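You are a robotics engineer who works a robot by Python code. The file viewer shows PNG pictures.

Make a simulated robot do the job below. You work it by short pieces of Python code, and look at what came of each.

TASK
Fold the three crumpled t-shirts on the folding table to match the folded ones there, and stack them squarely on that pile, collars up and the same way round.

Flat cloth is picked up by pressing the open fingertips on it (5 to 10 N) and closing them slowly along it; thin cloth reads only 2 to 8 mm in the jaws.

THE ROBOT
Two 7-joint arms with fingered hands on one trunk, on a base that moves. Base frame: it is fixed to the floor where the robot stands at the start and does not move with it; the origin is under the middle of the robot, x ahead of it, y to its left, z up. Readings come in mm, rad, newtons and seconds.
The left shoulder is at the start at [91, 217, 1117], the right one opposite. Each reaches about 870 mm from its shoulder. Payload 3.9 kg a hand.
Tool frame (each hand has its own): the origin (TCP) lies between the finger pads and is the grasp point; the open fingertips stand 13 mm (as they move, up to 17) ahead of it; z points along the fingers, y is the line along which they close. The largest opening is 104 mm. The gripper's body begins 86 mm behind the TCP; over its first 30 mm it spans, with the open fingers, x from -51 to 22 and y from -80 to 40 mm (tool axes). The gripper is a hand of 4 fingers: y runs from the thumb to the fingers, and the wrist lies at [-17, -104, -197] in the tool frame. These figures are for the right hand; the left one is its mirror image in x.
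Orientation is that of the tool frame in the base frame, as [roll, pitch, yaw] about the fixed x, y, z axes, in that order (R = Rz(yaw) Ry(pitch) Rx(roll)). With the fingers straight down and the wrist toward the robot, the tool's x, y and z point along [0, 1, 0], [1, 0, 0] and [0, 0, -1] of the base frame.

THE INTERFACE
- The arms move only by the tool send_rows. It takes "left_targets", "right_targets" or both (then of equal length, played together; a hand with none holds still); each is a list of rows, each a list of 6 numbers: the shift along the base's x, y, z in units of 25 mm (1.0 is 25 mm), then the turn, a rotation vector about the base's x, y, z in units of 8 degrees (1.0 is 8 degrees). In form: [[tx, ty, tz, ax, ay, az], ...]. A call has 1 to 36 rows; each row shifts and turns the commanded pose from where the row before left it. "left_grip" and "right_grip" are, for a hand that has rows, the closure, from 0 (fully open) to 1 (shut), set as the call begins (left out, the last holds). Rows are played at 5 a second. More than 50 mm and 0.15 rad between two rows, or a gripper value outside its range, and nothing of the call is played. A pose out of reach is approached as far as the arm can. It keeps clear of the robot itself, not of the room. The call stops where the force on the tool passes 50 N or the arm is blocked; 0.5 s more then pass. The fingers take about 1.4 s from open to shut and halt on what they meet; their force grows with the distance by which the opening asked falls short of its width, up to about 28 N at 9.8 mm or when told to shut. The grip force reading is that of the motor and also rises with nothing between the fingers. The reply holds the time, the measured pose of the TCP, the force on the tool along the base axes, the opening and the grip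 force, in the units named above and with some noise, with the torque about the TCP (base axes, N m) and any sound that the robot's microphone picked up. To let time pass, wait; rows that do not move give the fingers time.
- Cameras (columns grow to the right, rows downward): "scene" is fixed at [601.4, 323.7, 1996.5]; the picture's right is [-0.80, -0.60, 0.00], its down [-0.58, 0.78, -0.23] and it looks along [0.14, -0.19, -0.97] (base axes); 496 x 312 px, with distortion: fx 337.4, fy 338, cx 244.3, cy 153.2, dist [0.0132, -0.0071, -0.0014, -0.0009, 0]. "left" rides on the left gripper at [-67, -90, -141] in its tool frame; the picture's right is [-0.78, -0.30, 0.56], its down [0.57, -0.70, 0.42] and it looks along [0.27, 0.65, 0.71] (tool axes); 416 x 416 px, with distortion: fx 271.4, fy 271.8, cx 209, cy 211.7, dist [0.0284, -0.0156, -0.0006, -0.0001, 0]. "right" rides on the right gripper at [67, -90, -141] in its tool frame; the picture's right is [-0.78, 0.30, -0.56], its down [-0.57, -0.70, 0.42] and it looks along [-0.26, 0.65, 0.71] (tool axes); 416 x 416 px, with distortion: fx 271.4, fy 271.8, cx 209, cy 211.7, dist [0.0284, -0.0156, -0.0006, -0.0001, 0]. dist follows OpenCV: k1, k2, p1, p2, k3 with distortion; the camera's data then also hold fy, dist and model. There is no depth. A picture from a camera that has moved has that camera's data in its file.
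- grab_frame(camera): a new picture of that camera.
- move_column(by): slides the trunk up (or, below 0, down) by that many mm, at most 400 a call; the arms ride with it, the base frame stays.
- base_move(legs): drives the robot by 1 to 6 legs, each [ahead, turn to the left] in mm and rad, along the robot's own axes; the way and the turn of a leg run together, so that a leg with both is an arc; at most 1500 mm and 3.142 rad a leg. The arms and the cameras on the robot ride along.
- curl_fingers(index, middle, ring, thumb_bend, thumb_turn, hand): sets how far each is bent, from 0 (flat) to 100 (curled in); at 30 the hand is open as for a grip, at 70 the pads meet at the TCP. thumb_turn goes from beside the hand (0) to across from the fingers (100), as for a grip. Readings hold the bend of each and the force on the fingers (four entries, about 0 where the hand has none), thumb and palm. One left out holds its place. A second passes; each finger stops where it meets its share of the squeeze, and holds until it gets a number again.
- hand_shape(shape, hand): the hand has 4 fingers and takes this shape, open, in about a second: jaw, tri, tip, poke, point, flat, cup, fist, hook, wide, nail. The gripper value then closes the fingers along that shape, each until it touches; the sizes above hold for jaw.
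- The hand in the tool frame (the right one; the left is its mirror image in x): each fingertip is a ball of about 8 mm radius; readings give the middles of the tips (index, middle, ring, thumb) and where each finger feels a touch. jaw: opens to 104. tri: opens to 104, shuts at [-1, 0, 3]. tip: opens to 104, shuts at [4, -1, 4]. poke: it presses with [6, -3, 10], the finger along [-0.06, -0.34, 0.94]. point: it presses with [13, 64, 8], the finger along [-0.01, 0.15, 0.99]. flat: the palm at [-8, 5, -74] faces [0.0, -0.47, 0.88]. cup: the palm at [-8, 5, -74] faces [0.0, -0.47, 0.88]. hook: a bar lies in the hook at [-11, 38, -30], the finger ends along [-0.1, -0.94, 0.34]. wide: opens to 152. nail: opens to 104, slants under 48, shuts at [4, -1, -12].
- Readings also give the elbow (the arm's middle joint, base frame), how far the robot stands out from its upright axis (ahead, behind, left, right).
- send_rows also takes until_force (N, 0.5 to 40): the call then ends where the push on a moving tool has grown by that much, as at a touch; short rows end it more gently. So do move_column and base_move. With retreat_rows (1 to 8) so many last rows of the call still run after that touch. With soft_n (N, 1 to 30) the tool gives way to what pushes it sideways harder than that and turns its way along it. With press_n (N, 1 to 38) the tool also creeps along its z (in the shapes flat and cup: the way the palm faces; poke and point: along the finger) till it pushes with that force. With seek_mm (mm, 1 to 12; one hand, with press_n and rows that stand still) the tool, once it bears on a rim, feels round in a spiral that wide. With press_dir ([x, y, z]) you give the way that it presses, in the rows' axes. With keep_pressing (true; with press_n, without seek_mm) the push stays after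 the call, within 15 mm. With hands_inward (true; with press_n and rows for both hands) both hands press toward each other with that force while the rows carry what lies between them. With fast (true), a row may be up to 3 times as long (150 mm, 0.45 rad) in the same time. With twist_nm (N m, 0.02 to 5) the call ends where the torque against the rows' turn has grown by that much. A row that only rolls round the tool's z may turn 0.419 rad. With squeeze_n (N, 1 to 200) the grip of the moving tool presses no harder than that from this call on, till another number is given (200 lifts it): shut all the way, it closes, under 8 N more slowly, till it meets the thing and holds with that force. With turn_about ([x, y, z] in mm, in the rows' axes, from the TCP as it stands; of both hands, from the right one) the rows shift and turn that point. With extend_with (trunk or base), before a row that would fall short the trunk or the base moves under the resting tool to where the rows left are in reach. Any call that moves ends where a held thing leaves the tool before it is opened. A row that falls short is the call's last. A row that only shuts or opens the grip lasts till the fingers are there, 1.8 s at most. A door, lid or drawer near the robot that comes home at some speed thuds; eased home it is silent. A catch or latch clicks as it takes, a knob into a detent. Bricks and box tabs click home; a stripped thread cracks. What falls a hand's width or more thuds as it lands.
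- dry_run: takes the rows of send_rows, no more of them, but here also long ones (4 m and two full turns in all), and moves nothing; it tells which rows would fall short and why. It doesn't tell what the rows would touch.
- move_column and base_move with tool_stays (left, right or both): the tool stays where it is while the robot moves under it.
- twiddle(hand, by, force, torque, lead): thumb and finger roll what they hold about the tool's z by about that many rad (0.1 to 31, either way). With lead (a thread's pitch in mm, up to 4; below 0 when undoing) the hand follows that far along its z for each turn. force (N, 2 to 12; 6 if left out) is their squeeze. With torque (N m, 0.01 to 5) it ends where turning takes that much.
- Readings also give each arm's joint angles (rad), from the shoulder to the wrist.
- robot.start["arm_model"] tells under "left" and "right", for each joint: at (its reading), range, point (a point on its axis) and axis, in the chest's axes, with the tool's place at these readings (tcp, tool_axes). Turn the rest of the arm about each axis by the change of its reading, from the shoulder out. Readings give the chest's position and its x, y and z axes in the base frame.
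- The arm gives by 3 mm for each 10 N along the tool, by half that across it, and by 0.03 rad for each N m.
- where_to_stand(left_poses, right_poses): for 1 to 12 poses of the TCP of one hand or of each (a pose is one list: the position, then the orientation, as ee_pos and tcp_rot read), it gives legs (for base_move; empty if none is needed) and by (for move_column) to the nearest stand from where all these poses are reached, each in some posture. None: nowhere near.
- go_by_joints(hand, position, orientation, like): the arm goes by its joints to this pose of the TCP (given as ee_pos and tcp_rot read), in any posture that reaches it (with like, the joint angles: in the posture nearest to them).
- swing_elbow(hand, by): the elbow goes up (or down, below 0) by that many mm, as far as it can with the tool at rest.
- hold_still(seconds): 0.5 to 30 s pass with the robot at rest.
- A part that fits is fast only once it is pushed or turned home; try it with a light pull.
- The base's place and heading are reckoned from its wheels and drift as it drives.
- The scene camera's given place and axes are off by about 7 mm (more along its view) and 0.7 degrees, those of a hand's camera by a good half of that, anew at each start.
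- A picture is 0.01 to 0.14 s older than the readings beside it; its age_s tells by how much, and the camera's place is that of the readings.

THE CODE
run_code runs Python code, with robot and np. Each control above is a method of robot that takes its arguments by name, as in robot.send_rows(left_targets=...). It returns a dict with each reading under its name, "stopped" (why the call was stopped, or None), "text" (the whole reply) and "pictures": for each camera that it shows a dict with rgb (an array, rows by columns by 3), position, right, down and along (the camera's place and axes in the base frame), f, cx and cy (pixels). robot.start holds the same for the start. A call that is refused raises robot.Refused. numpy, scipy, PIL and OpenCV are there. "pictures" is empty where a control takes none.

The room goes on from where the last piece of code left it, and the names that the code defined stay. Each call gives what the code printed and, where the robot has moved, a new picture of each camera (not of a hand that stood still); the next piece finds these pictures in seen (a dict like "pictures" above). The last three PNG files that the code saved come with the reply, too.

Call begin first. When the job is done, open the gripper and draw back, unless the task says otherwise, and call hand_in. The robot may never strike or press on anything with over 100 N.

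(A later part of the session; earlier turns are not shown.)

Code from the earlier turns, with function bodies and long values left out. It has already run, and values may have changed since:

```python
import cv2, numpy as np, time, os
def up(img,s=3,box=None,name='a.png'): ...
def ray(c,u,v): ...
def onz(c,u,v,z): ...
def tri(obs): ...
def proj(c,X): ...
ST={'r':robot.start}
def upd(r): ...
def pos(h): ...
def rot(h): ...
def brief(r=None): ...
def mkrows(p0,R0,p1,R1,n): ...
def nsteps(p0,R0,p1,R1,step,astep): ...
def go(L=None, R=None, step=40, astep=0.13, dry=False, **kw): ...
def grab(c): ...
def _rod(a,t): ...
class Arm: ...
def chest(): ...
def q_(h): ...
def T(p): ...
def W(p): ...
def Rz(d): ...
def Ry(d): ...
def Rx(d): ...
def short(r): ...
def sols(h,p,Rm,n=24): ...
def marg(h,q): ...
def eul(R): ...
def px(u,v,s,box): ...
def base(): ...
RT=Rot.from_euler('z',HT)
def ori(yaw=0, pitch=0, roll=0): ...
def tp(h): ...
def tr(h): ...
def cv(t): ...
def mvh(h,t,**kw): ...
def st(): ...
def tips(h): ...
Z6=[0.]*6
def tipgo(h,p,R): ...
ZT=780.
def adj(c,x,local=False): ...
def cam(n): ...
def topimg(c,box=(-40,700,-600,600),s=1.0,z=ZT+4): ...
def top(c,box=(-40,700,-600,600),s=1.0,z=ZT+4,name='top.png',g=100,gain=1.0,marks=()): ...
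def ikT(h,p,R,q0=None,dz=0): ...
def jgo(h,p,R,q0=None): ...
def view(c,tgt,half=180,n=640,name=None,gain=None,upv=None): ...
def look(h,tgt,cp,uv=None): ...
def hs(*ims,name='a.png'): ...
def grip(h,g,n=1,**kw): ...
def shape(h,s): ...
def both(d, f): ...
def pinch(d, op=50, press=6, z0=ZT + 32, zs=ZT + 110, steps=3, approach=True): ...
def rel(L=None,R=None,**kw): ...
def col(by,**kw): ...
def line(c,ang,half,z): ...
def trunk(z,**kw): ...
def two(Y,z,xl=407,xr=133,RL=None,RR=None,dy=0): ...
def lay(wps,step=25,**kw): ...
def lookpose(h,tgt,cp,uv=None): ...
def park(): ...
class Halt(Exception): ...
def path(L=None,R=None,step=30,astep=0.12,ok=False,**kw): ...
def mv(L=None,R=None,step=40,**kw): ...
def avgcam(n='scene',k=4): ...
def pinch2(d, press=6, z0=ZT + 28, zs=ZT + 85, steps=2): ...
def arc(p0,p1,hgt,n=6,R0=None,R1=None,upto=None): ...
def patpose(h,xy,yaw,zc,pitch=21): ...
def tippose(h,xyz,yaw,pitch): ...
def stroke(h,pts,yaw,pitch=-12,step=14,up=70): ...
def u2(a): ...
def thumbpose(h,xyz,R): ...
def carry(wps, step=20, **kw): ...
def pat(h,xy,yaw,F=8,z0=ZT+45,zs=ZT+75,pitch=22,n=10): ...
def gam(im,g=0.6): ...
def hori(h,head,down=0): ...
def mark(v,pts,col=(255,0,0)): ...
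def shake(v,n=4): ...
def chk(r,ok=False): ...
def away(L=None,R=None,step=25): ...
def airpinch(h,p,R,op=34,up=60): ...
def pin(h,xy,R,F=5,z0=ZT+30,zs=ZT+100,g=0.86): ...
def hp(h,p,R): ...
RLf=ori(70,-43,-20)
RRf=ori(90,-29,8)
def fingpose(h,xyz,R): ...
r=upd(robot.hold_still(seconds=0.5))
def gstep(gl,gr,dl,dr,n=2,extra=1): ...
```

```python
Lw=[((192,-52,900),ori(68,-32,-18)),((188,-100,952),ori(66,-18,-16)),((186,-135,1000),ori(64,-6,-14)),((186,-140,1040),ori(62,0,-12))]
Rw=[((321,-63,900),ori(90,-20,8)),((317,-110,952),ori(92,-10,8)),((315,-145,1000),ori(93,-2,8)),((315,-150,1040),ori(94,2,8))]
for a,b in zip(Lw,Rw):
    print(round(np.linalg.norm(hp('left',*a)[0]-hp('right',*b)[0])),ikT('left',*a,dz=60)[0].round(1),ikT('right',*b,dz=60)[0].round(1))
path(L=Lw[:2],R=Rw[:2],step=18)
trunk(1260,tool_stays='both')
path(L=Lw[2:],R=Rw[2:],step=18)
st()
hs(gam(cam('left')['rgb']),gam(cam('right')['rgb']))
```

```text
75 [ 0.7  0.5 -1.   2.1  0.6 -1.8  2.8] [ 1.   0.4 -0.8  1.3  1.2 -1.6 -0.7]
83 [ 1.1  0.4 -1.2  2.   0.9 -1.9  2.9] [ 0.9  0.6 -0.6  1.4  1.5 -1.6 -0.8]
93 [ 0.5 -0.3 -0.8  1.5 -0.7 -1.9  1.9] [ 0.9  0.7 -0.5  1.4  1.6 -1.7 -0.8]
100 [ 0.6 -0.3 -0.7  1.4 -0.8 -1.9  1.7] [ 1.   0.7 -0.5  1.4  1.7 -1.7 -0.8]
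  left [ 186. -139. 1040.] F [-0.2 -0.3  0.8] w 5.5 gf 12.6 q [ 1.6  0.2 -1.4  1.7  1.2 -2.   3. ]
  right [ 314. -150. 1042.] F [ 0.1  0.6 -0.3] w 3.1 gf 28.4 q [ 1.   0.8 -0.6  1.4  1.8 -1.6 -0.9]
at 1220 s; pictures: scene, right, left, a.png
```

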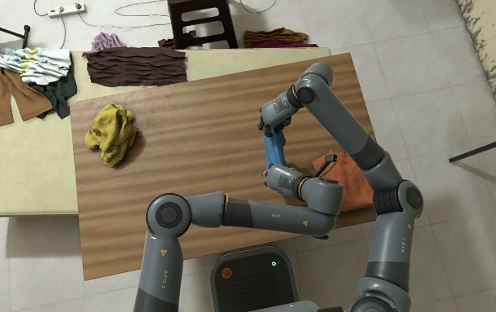

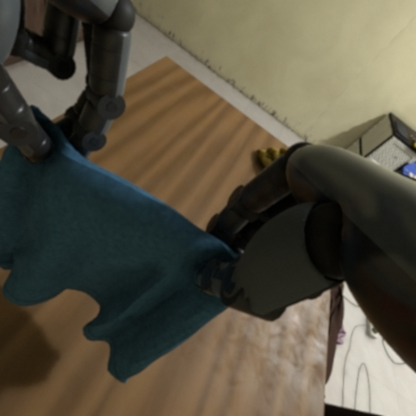

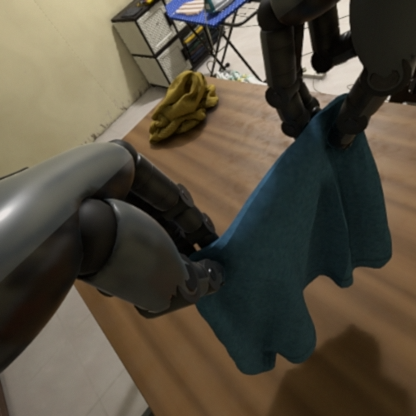

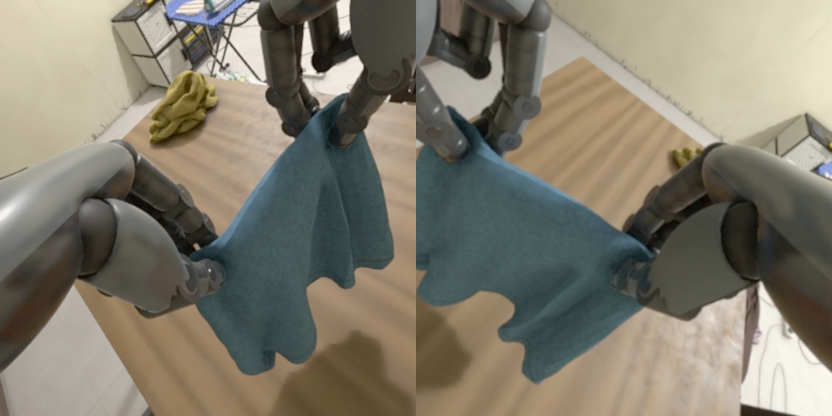

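```python
c0=np.array([250,-145,1041.]);c1=np.array([330,-30,1040.]);hd=np.array([-64.,5.5,0])
Lw=[];Rw=[]
for k in range(1,7):
    f=k/6;a=-85*f;c=c0+(c1-c0)*f;g=max(0,(f-.33)/.67)
    Lw.append((c+Rz(a).apply(hd),ori(62+a,25*g,-12+12*g)));Rw.append((c-Rz(a).apply(hd),ori(94+a,2+23*g,8-8*g)))
print([round(np.linalg.norm(hp('left',*a)[0]-hp('right',*b)[0])) for a,b in zip(Lw,Rw)])
path(L=Lw,R=Rw,step=18,astep=.09,dry=True)
path(L=Lw,R=Rw,step=18,astep=.09)
st()
hs(gam(cam('left')['rgb']),gam(cam('right')['rgb']))
```

```text
[99, 99, 95, 90, 85, 78]
22 ['every row is in reach']
  left [ 332.   34. 1041.] F [-0.6 -0.8 -0.2] w 3.9 gf 12.8 q [ 1.6  1.1 -2.   2.1 -0.  -0.7  2. ]
  right [ 331.  -94. 1042.] F [ 0.   0.7 -0.2] w 2.2 gf 28.1 q [ 0.4  0.7 -0.7  2.1 -0.  -1.1  1. ]
at 1227 s; pictures: scene, right, left, a.png
```

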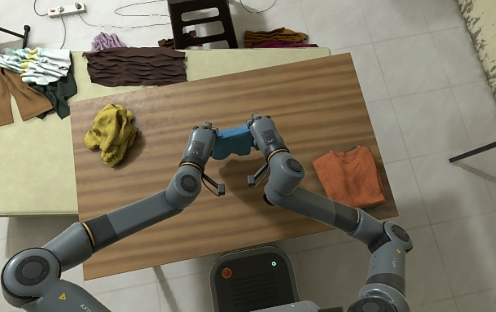

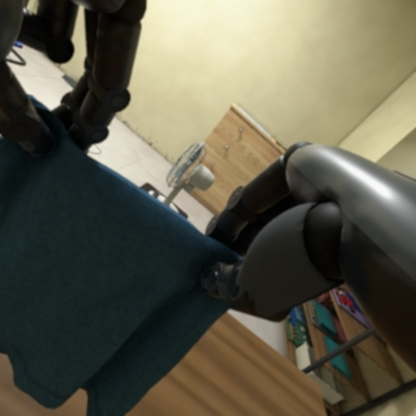

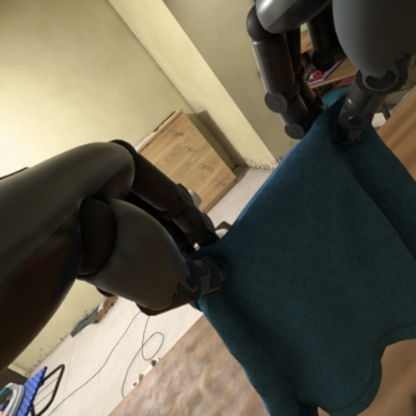

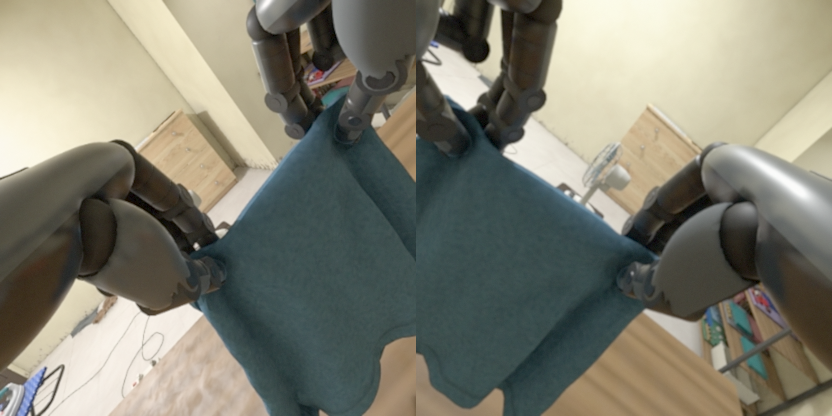

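```python
GL=tp('left').copy();GR=tp('right').copy();GC=(GL+GR)/2
RLs=ori(-23,40);RRs=ori(9,40)
carry([(400,-30,1020,26,0),(395,-30,998,28,0),(378,-30,966,30,0),(320,-30,916,32,0),(261,-30,863,33,0),(221,-30,820,34,0),(211,-30,806,34,0)],step=18)
st()
c=avgcam('scene',3);top(c,box=(120,480,-210,150),s=2.2,z=ZT+15,g=50,name='top2.png',gain=1.3);
```

```text
left [211.  32. 806.] F [-0.2 -0.4  0.7] w 3.8 gf 12.5 q [ 0.8  0.8 -1.9  1.7 -0.9 -1.   2.4]
  right [209. -93. 804.] F [-0.1  0.1  0.2] w 1.9 gf 27.9 q [-0.2  0.5 -0.7  1.7 -1.3 -0.5  1.7]
at 1233 s; pictures: scene, right, left, top2.png
```

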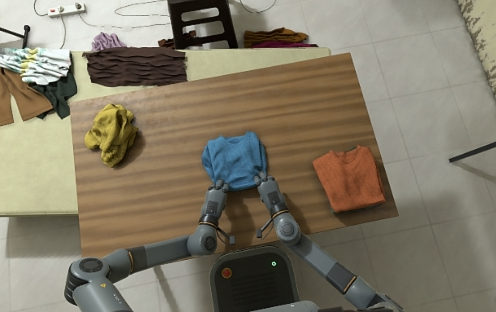

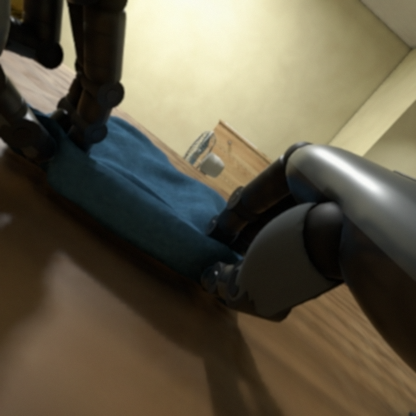

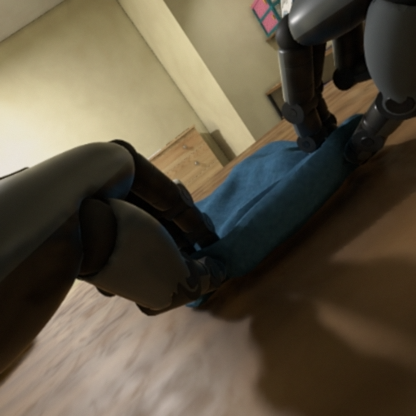

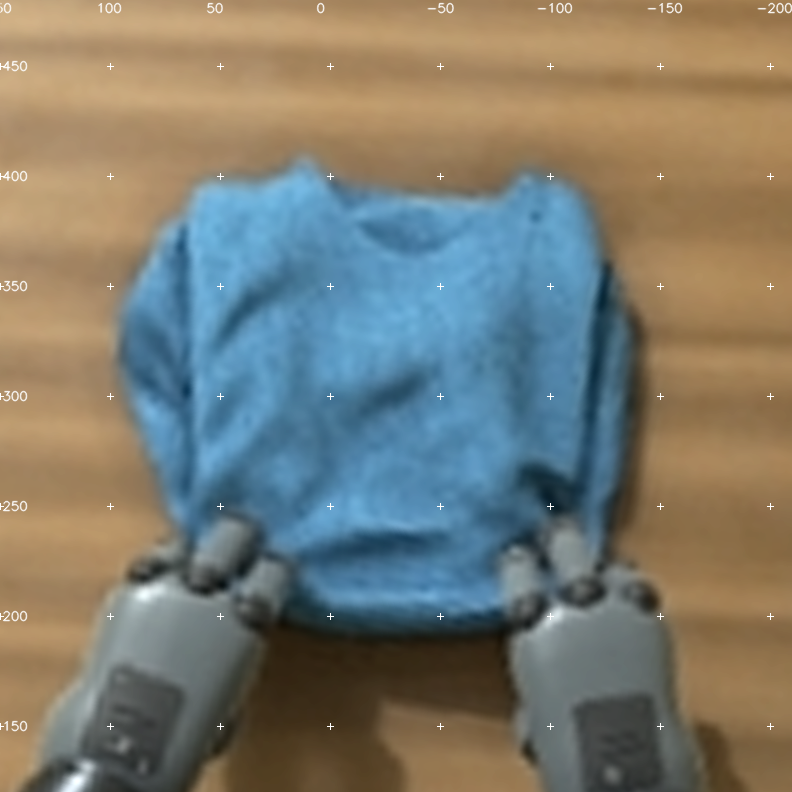

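```python
grip('both',.7,n=3)
away(L=[-30,10,8],R=[-32,-4,8],step=12)
away(L=[-5,0,45],R=[-5,0,45])
st()
hs(gam(cam('left')['rgb']),gam(cam('right')['rgb']))
```

```text
left [173.  43. 859.] F [ 0.9 -0.1 -0.2] w 31.5 gf 0.0 q [ 0.8  1.  -1.9  2.  -0.9 -1.1  2.3]
  right [171. -98. 857.] F [0.1 0.2 0.2] w 32.4 gf 0.0 q [-0.3  0.5 -0.7  1.9 -1.2 -0.5  1.5]
at 1236 s; pictures: scene, right, left, a.png
```

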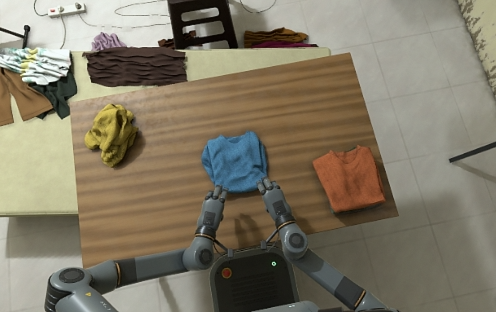

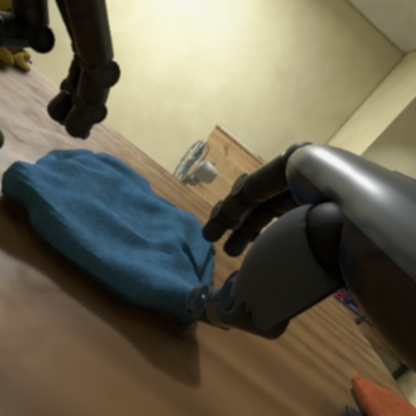

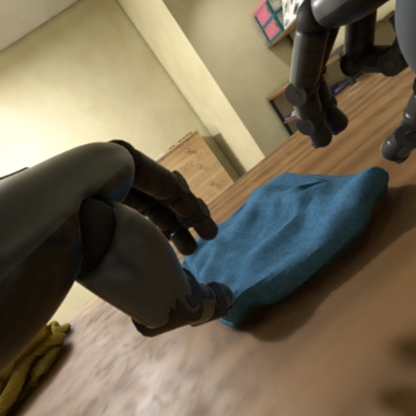

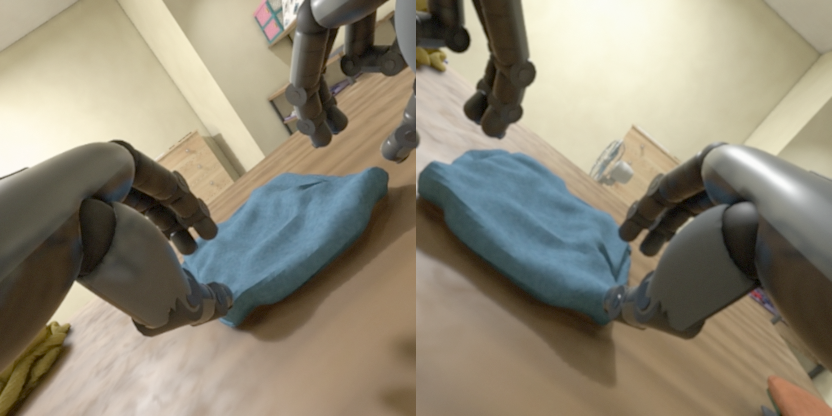

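```python
mv(L=([200,200,980],ori(-50,15)),R=([200,-220,980],ori(50,15)))
cl=look('left',(310,50,795),(300,300,960));cr=look('right',(310,-110,795),(330,-360,980))
vl=view(cl,(310,20,795),half=150,n=600);vr=view(cr,(310,-80,795),half=150,n=600);hs(gam(vl['rgb']),gam(vr['rgb']))
c=avgcam('scene',3);top(c,box=(120,480,-210,150),s=2.2,z=ZT+15,g=50,name='top2.png',gain=1.3);st()
```

```text
left [268. 243. 899.] F [ 0.6 -0.5 -0.6] w 31.5 gf 0.1 q [ 0.5  0.9 -0.5  1.4  1.7 -1.4  0.5]
  right [ 282. -304.  897.] F [ 0.8 -0.1 -0.2] w 32.3 gf 0.1 q [ 0.7  0.8 -0.5  0.9  1.6 -1.6  0.3]
at 1246 s; pictures: scene, right, left, a.png, top2.png
```

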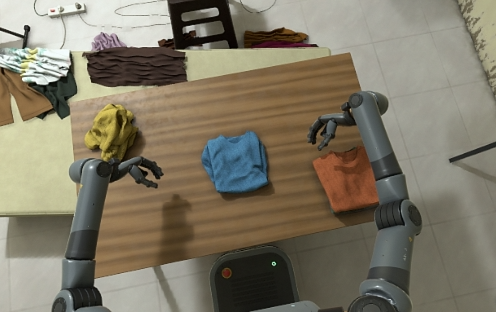

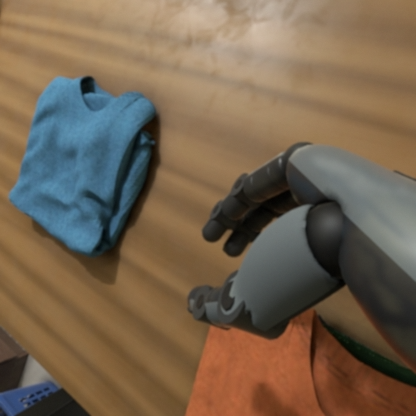

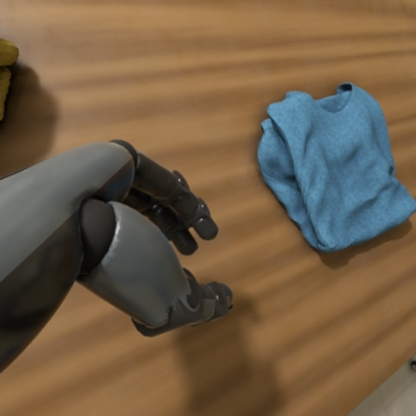

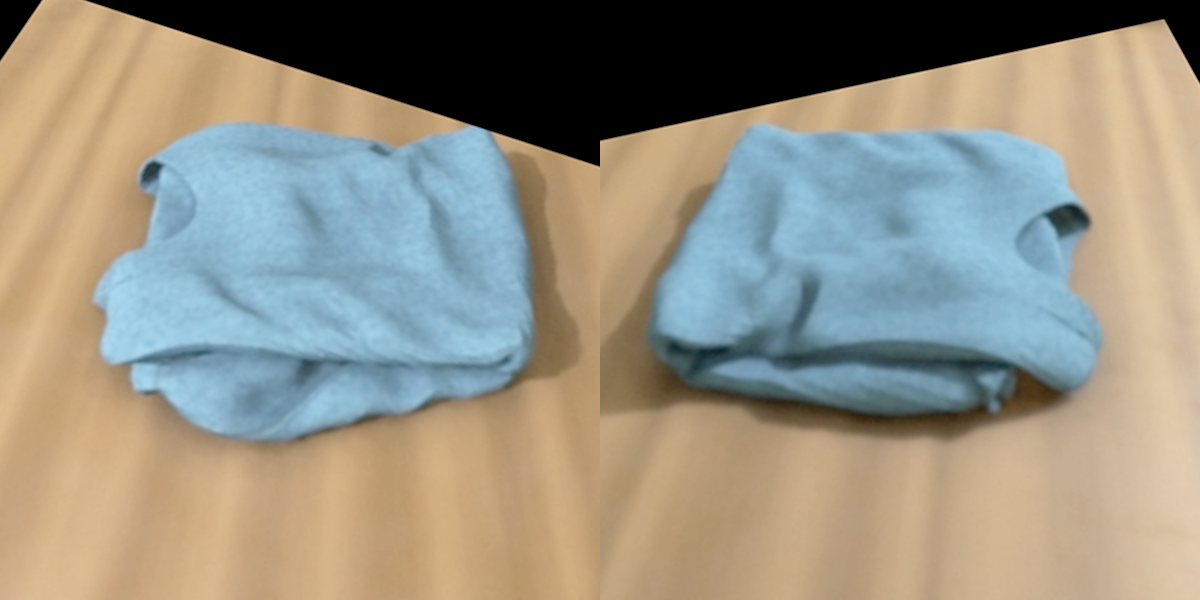

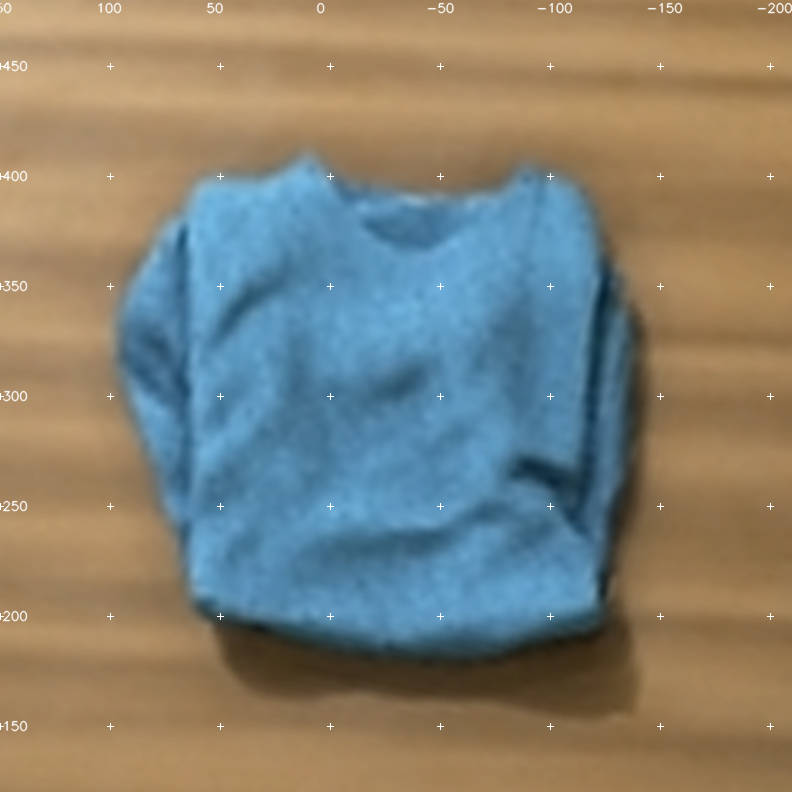

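```python
mv(L=([300,260,930],ori(-80,0)),R=([320,-300,950],ori(80,0)))
shape('both','flat')
trunk(1190,tool_stays='both')
print(ST['r']['left_fingertips'],ST['r']['right_fingertips'])
PT=-8
mv(L=tippose('left',(325,128,860),-90,PT),R=tippose('right',(325,-168,880),90,PT))
mv(L=tippose('left',(325,128,796),-90,PT),R=tippose('right',(325,-168,796),90,PT),step=20)
st();print(tips('left').round(),tips('right').round())
```

```text
[[-16.6, 95.2, -23.8], [11.0, 105.4, -18.5], [39.4, 96.6, -23.3], [-41.8, 56.1, -47.2]] [[16.2, 95.3, -24.5], [-11.0, 106.0, -19.3], [-39.5, 96.8, -22.6], [41.1, 56.3, -46.7]]
  left [312. 230. 795.] F [-0.2 -0.2  0.1] w 0.0 gf 0.0 q [ 0.6  0.8 -0.6  1.4  1.4 -1.4 -1.1]
  right [ 314. -269.  794.] F [ 0.5 -0.4  0.2] w 96.0 gf 0.0 q [ 0.6  0.8 -0.5  1.3  1.4 -1.4 -1.2]
[[295. 132. 806.]
 [323. 123. 799.]
 [351. 131. 805.]
 [270. 168. 834.]] [[ 299. -172.  806.]
 [ 325. -162.  798.]
 [ 354. -170.  803.]
 [ 273. -207.  832.]]
at 1255 s; pictures: scene, right, left
```

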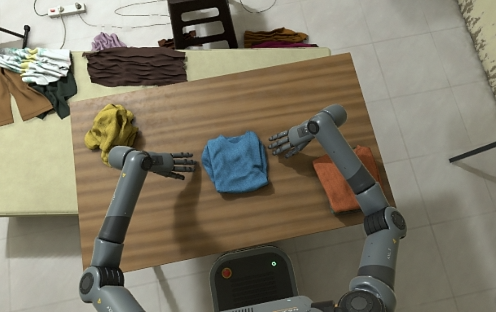

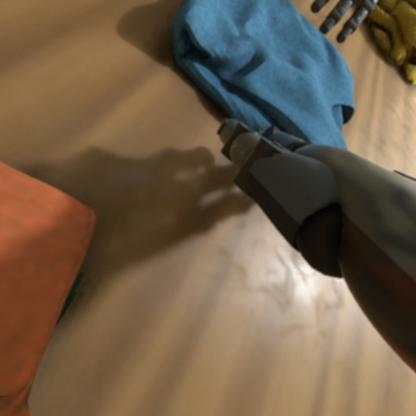

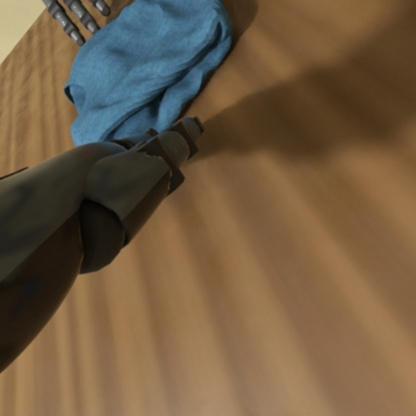

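```python
rel(L=[0,0,-9],R=[0,0,-8.5])
r=upd(robot.hold_still(seconds=0.5));print(r['left_ft_force'],r['right_ft_force'],tips('left')[:3,2],tips('right')[:3,2])
rel(L=[0,-20,0],R=[0,15,0],step=15)
rel(L=[0,-48,0],R=[0,33,0],step=8)
c=avgcam('scene',3);i1=top(c,box=(150,450,-180,130),s=1.8,z=ZT+15,g=50,name=None,gain=1.3)
rel(L=[0,50,0],R=[0,-40,0],step=12)
rel(L=[0,20,30],R=[0,0,30])
c=avgcam('scene',3);i2=top(c,box=(150,450,-180,130),s=1.8,z=ZT+15,g=50,name=None,gain=1.3);hs(i1,i2)
```

```text
[0.6, 0.4, 0.7] [-0.9, 0.7, -0.3] [795.86033598 789.32239453 795.34499944] [797.20006645 789.49643185 794.12989698]
at 1262 s; pictures: scene, right, left, a.png
```

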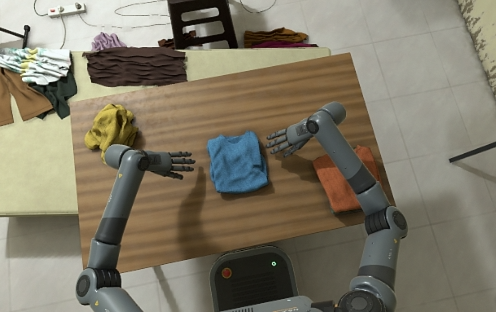

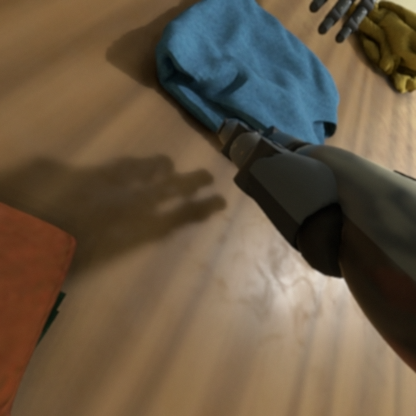

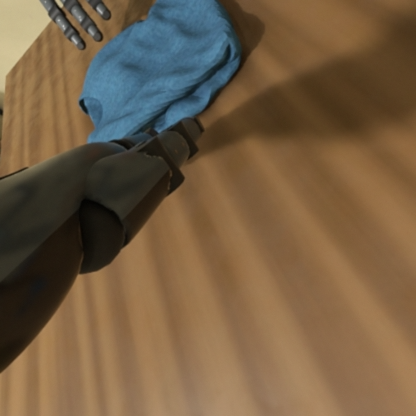

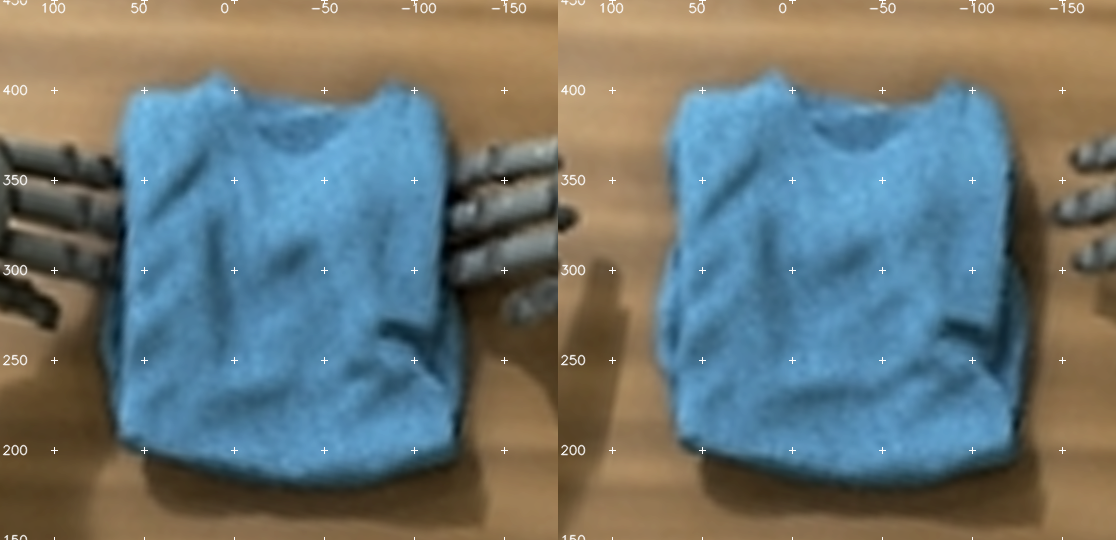

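```python
PT=-16
def tippose2(h,xyz,yaw,pitch):
    R=ori(yaw,pitch);return np.array(xyz,float)-R.apply(ST['r'][h+'_fingertips'][1]),R
mv(L=tippose2('left',(266,100,825),-90,PT),R=tippose2('right',(270,-155,825),98,PT))
mv(L=tippose2('left',(266,100,789.5),-90,PT),R=tippose2('right',(270,-155,789.5),98,PT),step=15)
r=upd(robot.hold_still(seconds=0.5));print(r['left_ft_force'],r['right_ft_force'],tips('left').round(),tips('right').round())
rel(L=[0,-38,0],R=[0,40,0],step=8)
rel(L=[0,38,0],R=[0,-32,0],step=12)
rel(L=[0,10,50],R=[0,0,60])
mv(L=([330,170,900],ori(-85,25)),R=([330,-230,910],ori(85,25)))
shape('both','tri');grip('both',1-46/104,n=3)
c=avgcam('scene',3);top(c,box=(120,480,-210,150),s=2.2,z=ZT+15,g=50,name='top2.png',gain=1.3);st()
for dz in (0,80):
  for yw in (90,75,60):
    for X,z,a in ((80,1060,-55),(200,875,0)):
        ql,el=ikT('left',(X,-338,z),Ry(a)*ori(-yw,40),dz=dz);qr,er=ikT('right',(X,-478,z),Ry(a)*ori(yw,40),dz=dz);print(dz,yw,X,round(el),round(er),ql.round(1),qr.round(1))
```

```text
[-0.6, -0.4, -0.4] [-0.7, 1.2, 0.0] [[240. 110. 796.]
 [267. 102. 788.]
 [296. 109. 795.]
 [215. 141. 830.]] [[ 244. -168.  798.]
 [ 269. -155.  789.]
 [ 298. -159.  795.]
 [ 223. -202.  829.]]
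  left [330. 170. 897.] F [-0.3  0.2  0.9] w 45.9 gf 0.0 q [ 0.6  0.7 -0.3  1.4  1.8 -1.4 -1.2]
  right [ 330. -229.  909.] F [0.9 0.2 0.8] w 45.9 gf 0.1 q [ 0.6  0.7 -0.2  1.3  1.8 -1.5 -1.3]
0 90 80 0 5 [ 0.7  0.1 -1.2  2.   0.1 -0.6 -0.4] [-0.3  1.1  0.8  1.5  2.6 -1.9 -2.2]
0 90 200 0 146 [ 0.7 -0.1 -0.9  1.3  1.5 -0.6 -0.9] [ 0.9  0.9  0.2  0.1  1.6 -1.9 -2.1]
0 75 80 0 0 [ 0.5  0.  -1.3  1.8 -0.5 -0.4  0. ] [-0.2  0.8  1.   1.6  2.5 -1.9 -1.9]
0 75 200 0 0 [ 0.6 -0.  -1.   1.4  0.7 -0.3 -0.2] [ 0.4  1.1 -0.1  0.7  2.4 -1.8 -1.8]
0 60 80 0 0 [ 0.7  0.1 -1.4  1.7 -1.2 -0.6  1. ] [-0.3  0.6  1.   1.7  2.6 -1.8 -1.9]
0 60 200 0 0 [ 0.4 -0.2 -1.   1.3 -0.1 -0.3  0.4] [ 0.   1.1  0.1  1.1  2.4 -1.5 -1.6]
80 90 80 0 2 [ 0.5  0.1 -1.3  1.9  0.1 -0.5 -0.5] [-0.3  1.   0.6  1.4  2.5 -1.9 -2.4]
80 90 200 0 89 [ 0.7 -0.2 -0.7  0.9  1.6 -0.7 -1.4] [ 0.8  0.8  0.2  0.1  1.5 -1.9 -2.2]
80 75 80 0 0 [ 0.2 -0.  -1.2  1.7 -0.5 -0.2 -0.3] [-0.3  0.8  0.7  1.5  2.5 -1.9 -2.3]
80 75 200 0 30 [ 0.7 -0.  -1.2  1.2  1.  -0.1 -0.4] [ 0.7  0.9  0.4  0.1  1.5 -1.9 -2.1]
80 60 80 0 0 [-0.2 -0.2 -1.2  1.6 -0.2  0.1 -0.9] [-0.4  0.7  0.8  1.5  2.7 -1.8 -2.2]
80 60 200 0 0 [ 0.3 -0.3 -0.9  1.1  0.1 -0.2 -0. ] [ 0.2  1.  -0.1  0.8  2.4 -1.6 -1.9]
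at 1275 s; pictures: scene, right, left, top2.png
```

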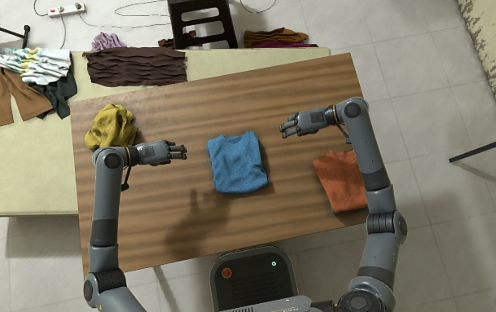

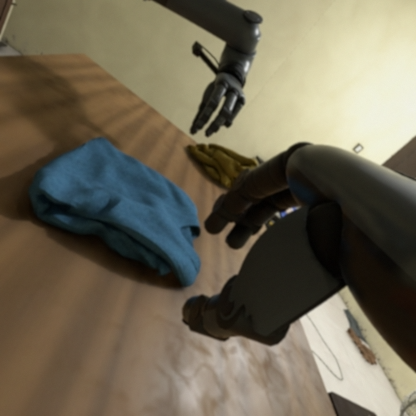

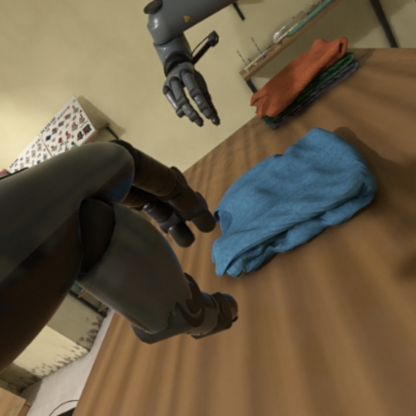

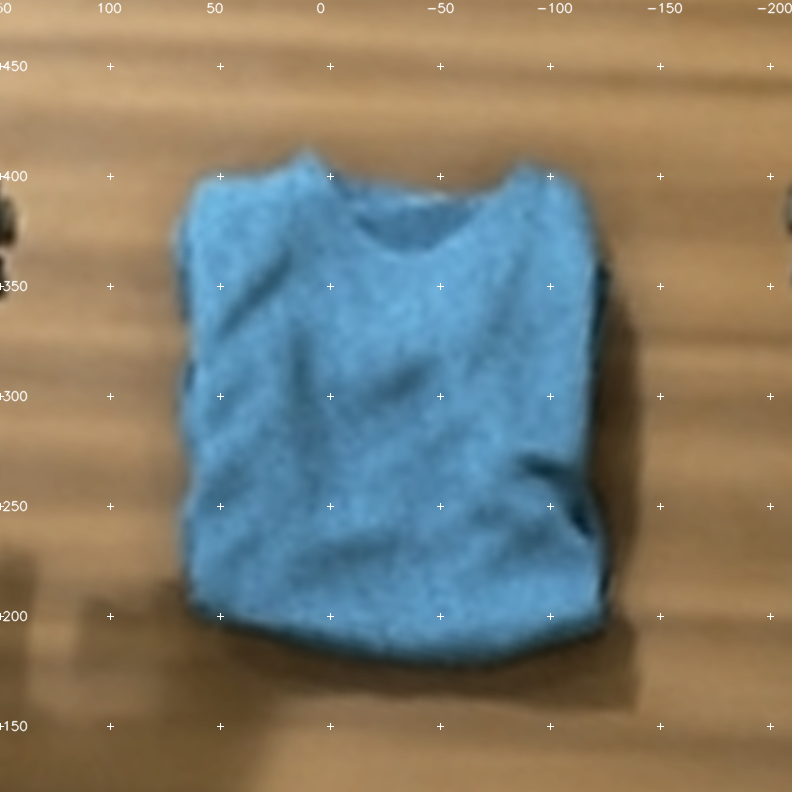

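```python
shape('both','flat')
def pat2(pl,pr,yl,yr,F=10,z0=ZT+55,zs=ZT+85,pitch=20,n=10,slide=None):
    mv(L=patpose('left',pl,yl,zs,pitch),R=patpose('right',pr,yr,zs,pitch))
    mv(L=patpose('left',pl,yl,z0,pitch),R=patpose('right',pr,yr,z0,pitch),step=20)
    r=upd(robot.send_rows(left_targets=[Z6]*n,right_targets=[Z6]*n,press_n=F,press_dir=[0,0,-1]));short(r)
    print('pat',tips('left')[:3,2].round(),tips('right')[:3,2].round(),r['left_ft_force'],r['right_ft_force'])
    if slide is not None:
        k=int(np.ceil(np.linalg.norm(slide)/10));s=RT.apply([*slide,0])/25/k;rows=[[*map(float,s),0,0,0]]*k
        r=upd(robot.send_rows(left_targets=rows,right_targets=rows,press_n=3,press_dir=[0,0,-1]));short(r)
    away(L=[0,0,45],R=[0,0,45],step=15)
pat2((345,22),(345,-82),-25,22,F=12)
pat2((240,22),(240,-82),-25,22,F=12)
c=avgcam('scene',3);top(c,box=(120,480,-210,150),s=2.2,z=ZT+15,g=50,name='top2.png',gain=1.3);st()
```

```text
pat [794. 793. 794.] [797. 794. 796.] [-0.4, -0.7, 2.1] [0.4, 0.0, 2.9]
pat [796. 797. 796.] [797. 798. 797.] [0.6, -0.1, 2.8] [-0.5, -0.4, 2.6]
  left [172.  42. 782.] F [-0.3  0.6  0. ] w 96.0 gf 0.1 q [-0.4  0.3 -0.7  2.1 -0.2 -0.7  0.3]
  right [171. -99. 783.] F [-0.  -0.1 -0.5] w 0.1 gf 0.0 q [-0.4  0.3 -0.6  2.2 -0.1 -0.7  0.2]
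at 1291 s; pictures: scene, right, left, top2.png
```

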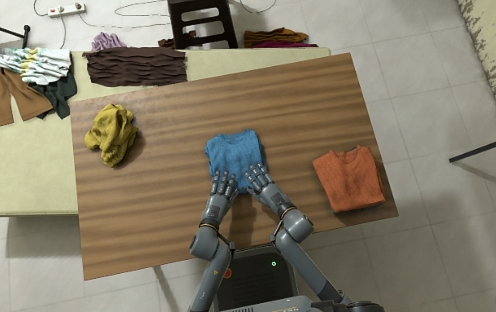

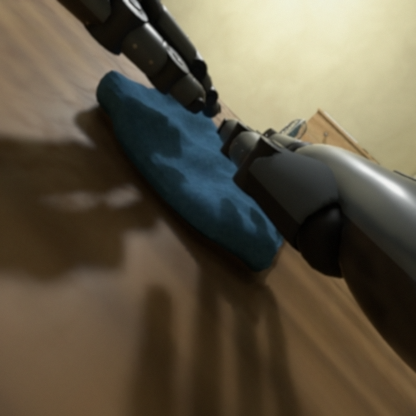

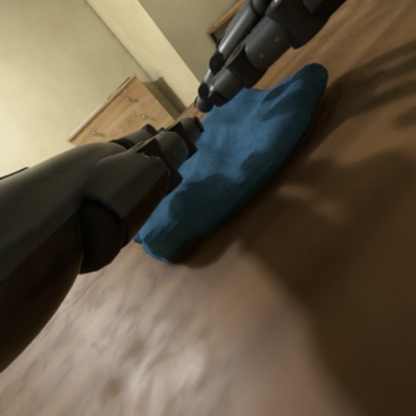

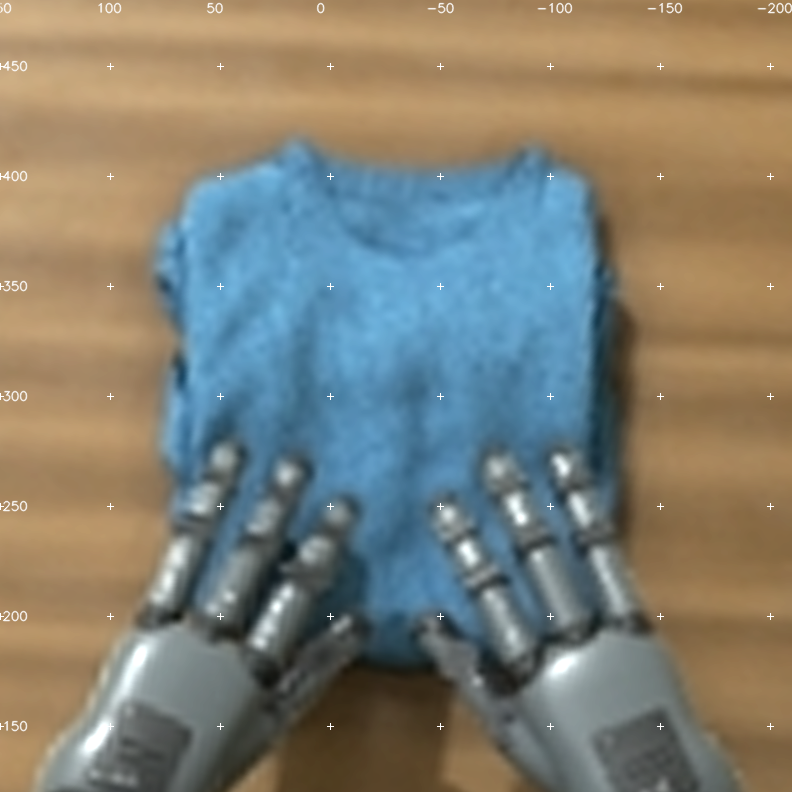

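```python
pat2((305,22),(305,-82),-25,22,F=5,n=8,slide=(-10,130))
mv(L=([280,330,900],ori(-70,25)),R=([280,-160,920],ori(60,25)))
shape('both','tri');grip('both',1-46/104,n=3)
c=avgcam('scene',3);top(c,box=(120,480,-80,280),s=2.2,z=ZT+15,g=50,name='top2.png',gain=1.3);st()
```

```text
pat [828. 821. 826.] [826. 824. 826.] [0.1, 0.3, -0.2] [0.2, -0.1, 0.0]
  left [280. 331. 900.] F [ 0.1  0.6 -0.2] w 46.4 gf 0.1 q [ 0.3  1.2 -0.2  1.5  2.3 -1.2 -1.3]
  right [ 280. -162.  918.] F [-0.4  0.6  0.1] w 45.8 gf 0.0 q [ 0.3  1.1 -0.5  2.   1.7 -0.7 -0.6]
at 1306 s; pictures: scene, right, left, top2.png
```

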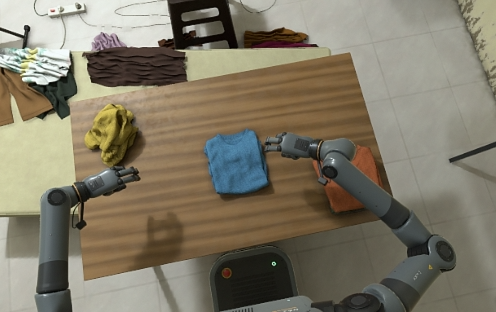

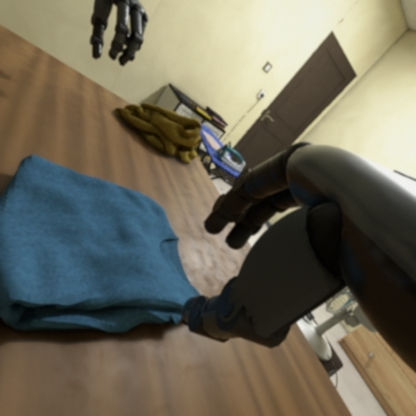

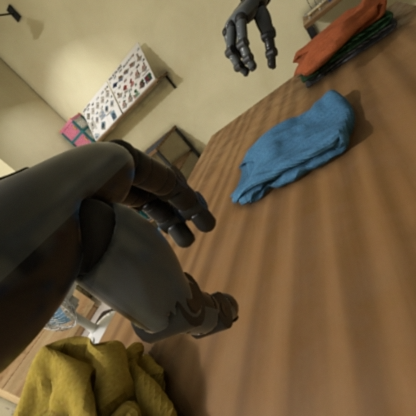

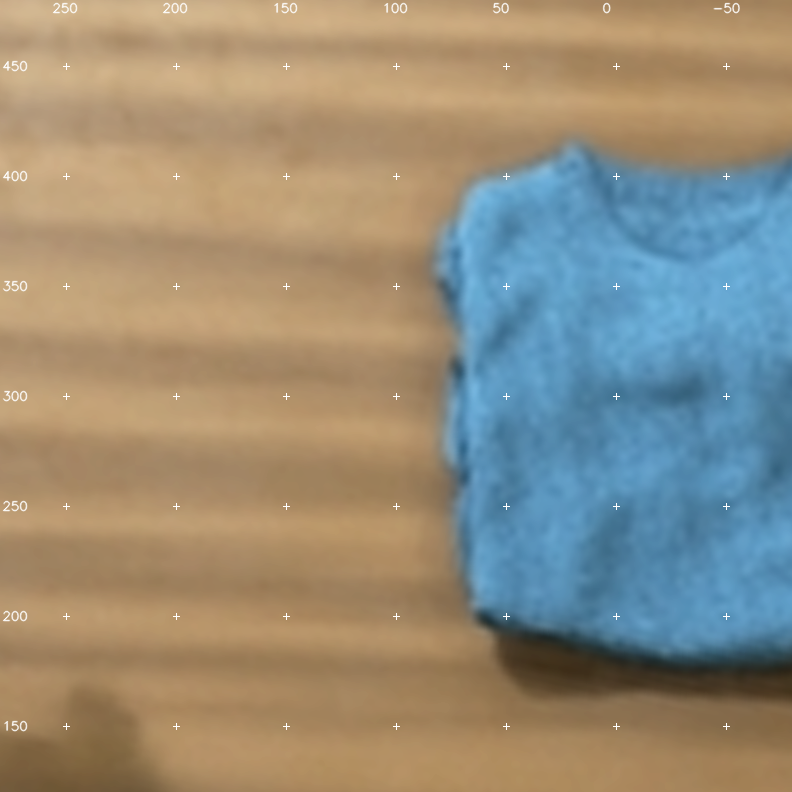

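```python
shape('both','flat')
pat2((305,22),(305,-82),-25,22,F=6,n=10,z0=ZT+24,slide=(-10,130))
mv(L=([280,330,900],ori(-70,25)),R=([280,-160,920],ori(60,25)))
shape('both','tri');grip('both',1-46/104,n=3)
c=avgcam('scene',3);top(c,box=(120,480,-80,280),s=2.2,z=ZT+15,g=50,name='top2.png',gain=1.3);st()
```

```text
pat [798. 797. 798.] [797. 797. 797.] [0.1, -0.6, 3.2] [0.1, -0.1, 2.5]
  left [279. 331. 898.] F [0.3 0.8 0.3] w 46.4 gf 0.0 q [ 1.   1.5 -1.7  1.4  0.1  1.   1. ]
  right [ 280. -161.  920.] F [-0.1 -0.3  0.3] w 45.9 gf 0.0 q [ 0.5  1.3 -0.7  2.   1.9 -0.5 -0.7]
at 1325 s; pictures: scene, top2.png
```

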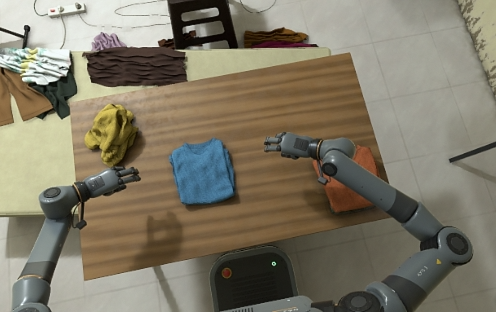

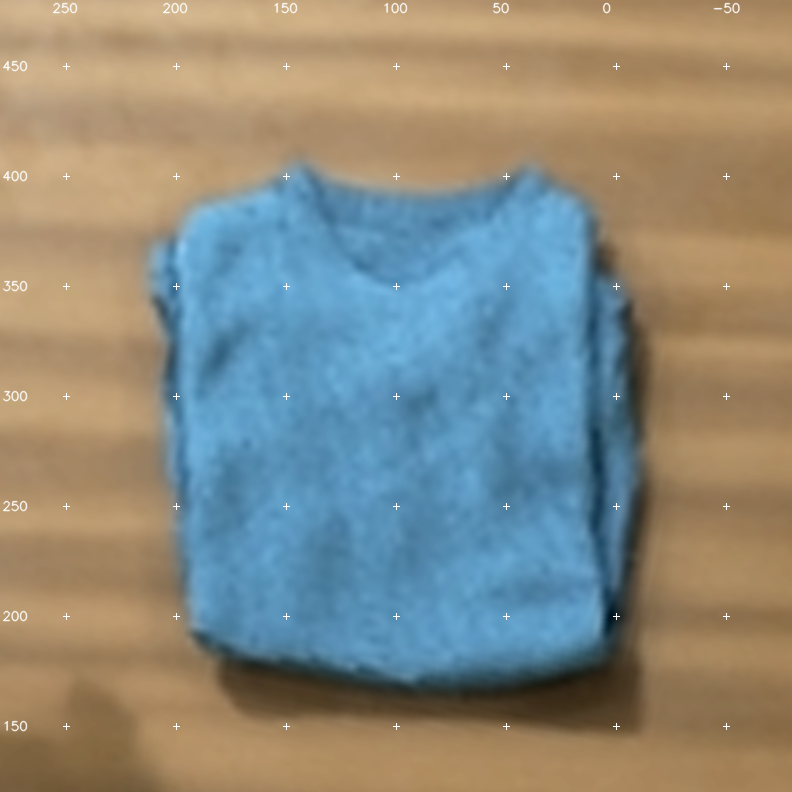

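```python
jgo('left',(300,330,930),ori(-80,0))
mv(R=([300,-140,930],ori(85,0)))
shape('both','flat')
def tuck(xl,xr,yl0,yl1,yr0,yr1,PT=-8,z=789.5,yawl=-90,yawr=90):
    mv(L=tippose2('left',(xl,yl0,z+30),yawl,PT),R=tippose2('right',(xr,yr0,z+30),yawr,PT))
    mv(L=tippose2('left',(xl,yl0,z),yawl,PT),R=tippose2('right',(xr,yr0,z),yawr,PT),step=15)
    mv(L=tippose2('left',(xl,yl1,z),yawl,PT),R=tippose2('right',(xr,yr1,z),yawr,PT),step=8)
    r=ST['r'];print(r['left_ft_force'],r['right_ft_force'],tips('left')[1].round(),tips('right')[1].round())
    mv(L=tippose2('left',(xl,yl0,z),yawl,PT),R=tippose2('right',(xr,yr0,z),yawr,PT),step=12)
    rel(L=[0,0,30],R=[0,0,30])
tuck(255,248,230,196,-35,16)
tuck(342,325,235,192,-35,20)
mv(L=([330,300,900],ori(-70,25)),R=([320,-110,900],ori(60,25)))
shape('both','tri');grip('both',1-46/104,n=3)
c=avgcam('scene',3);top(c,box=(120,480,-80,280),s=2.2,z=ZT+15,g=50,name='top2.png',gain=1.3);st()
vl=view(cam('left'),(320,180,795),half=130,n=500);vr=view(cam('right'),(320,20,795),half=130,n=500);hs(gam(vl['rgb']),gam(vr['rgb']))
```

```text
[-0.8, 0.0, -1.5] [0.3, 0.0, 0.0] [256. 196. 788.] [249.  17. 790.]
[-0.4, -0.3, 0.1] [-0.7, 0.0, 0.5] [342. 191. 790.] [323.  20. 791.]
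  left [330. 299. 903.] F [0.  0.3 0.4] w 45.3 gf 0.1 q [ 0.4  0.9 -0.1  1.4  1.9 -1.3 -1.2]
  right [ 320. -109.  902.] F [ 0.4  0.2 -0.1] w 45.9 gf 0.0 q [ 0.6  1.1 -0.8  1.9  1.7 -0.5 -0.6]
at 1353 s; pictures: scene, right, left, top2.png, a.png
```

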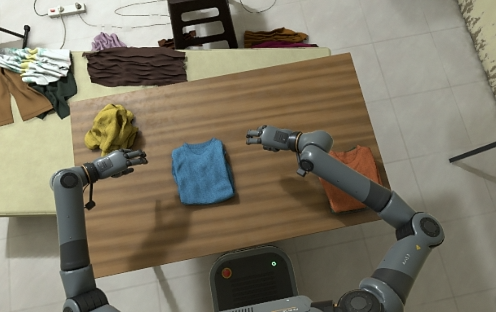

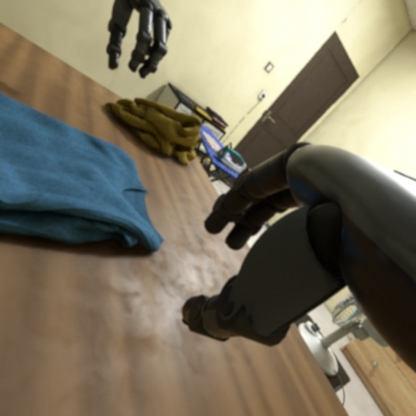

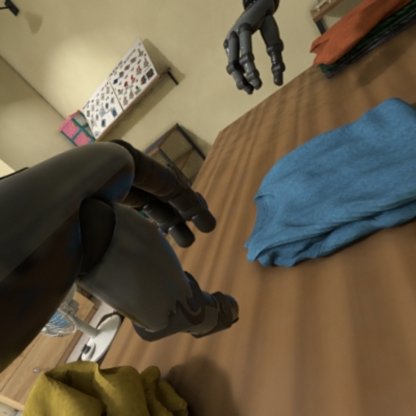

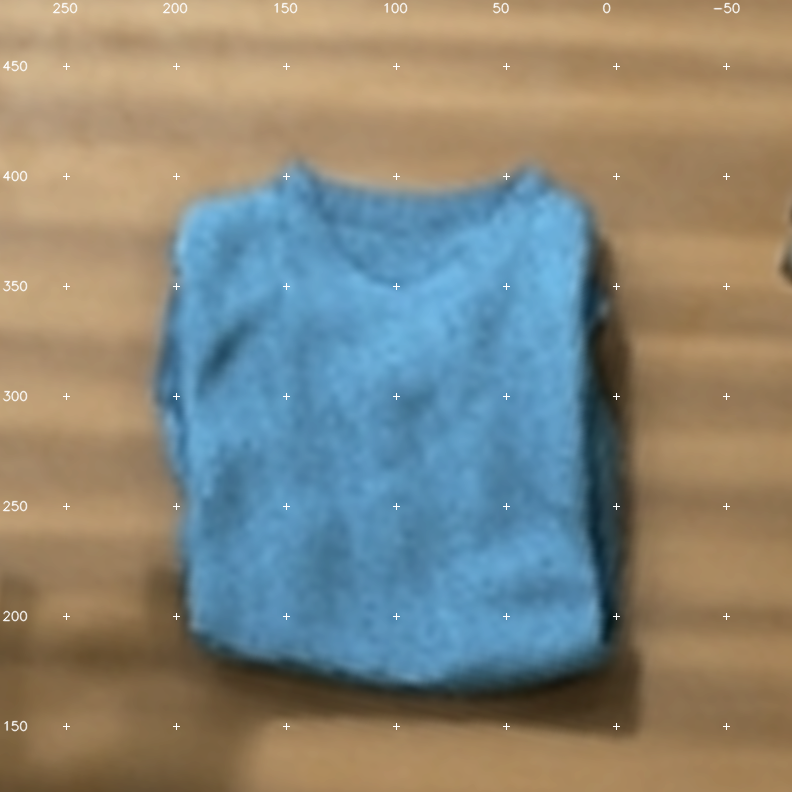

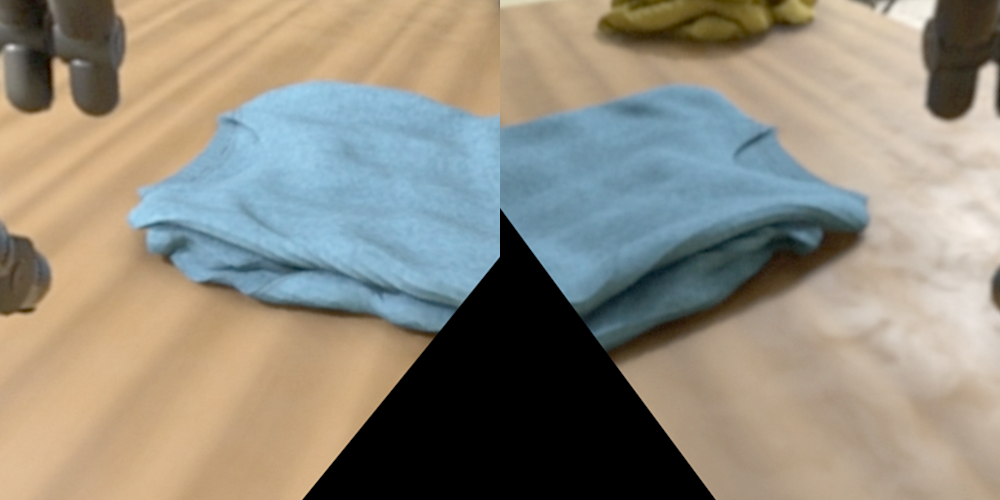

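```python
RLg=ori(-66,40);RRg=ori(58,40)
mv(L=thumbpose('left',(328,232,830),RLg),R=thumbpose('right',(324,-24,830),RRg))
mv(L=thumbpose('left',(328,232,792),RLg),R=thumbpose('right',(324,-24,792),RRg),step=15)
rel(L=[0,0,-3.5],R=[0,0,-3.5])
r=upd(robot.hold_still(seconds=0.5));print(r['left_ft_force'],r['right_ft_force'],tips('left').round(),tips('right').round())
```

```text
[0.1, -0.7, 0.0] [-0.4, -0.4, 1.5] [[337. 185. 830.]
 [357. 192. 831.]
 [347. 261. 851.]
 [327. 233. 792.]] [[342.  24. 830.]
 [360.  13. 829.]
 [341. -54. 850.]
 [324. -23. 791.]]
at 1356 s; pictures: scene, right, left
```

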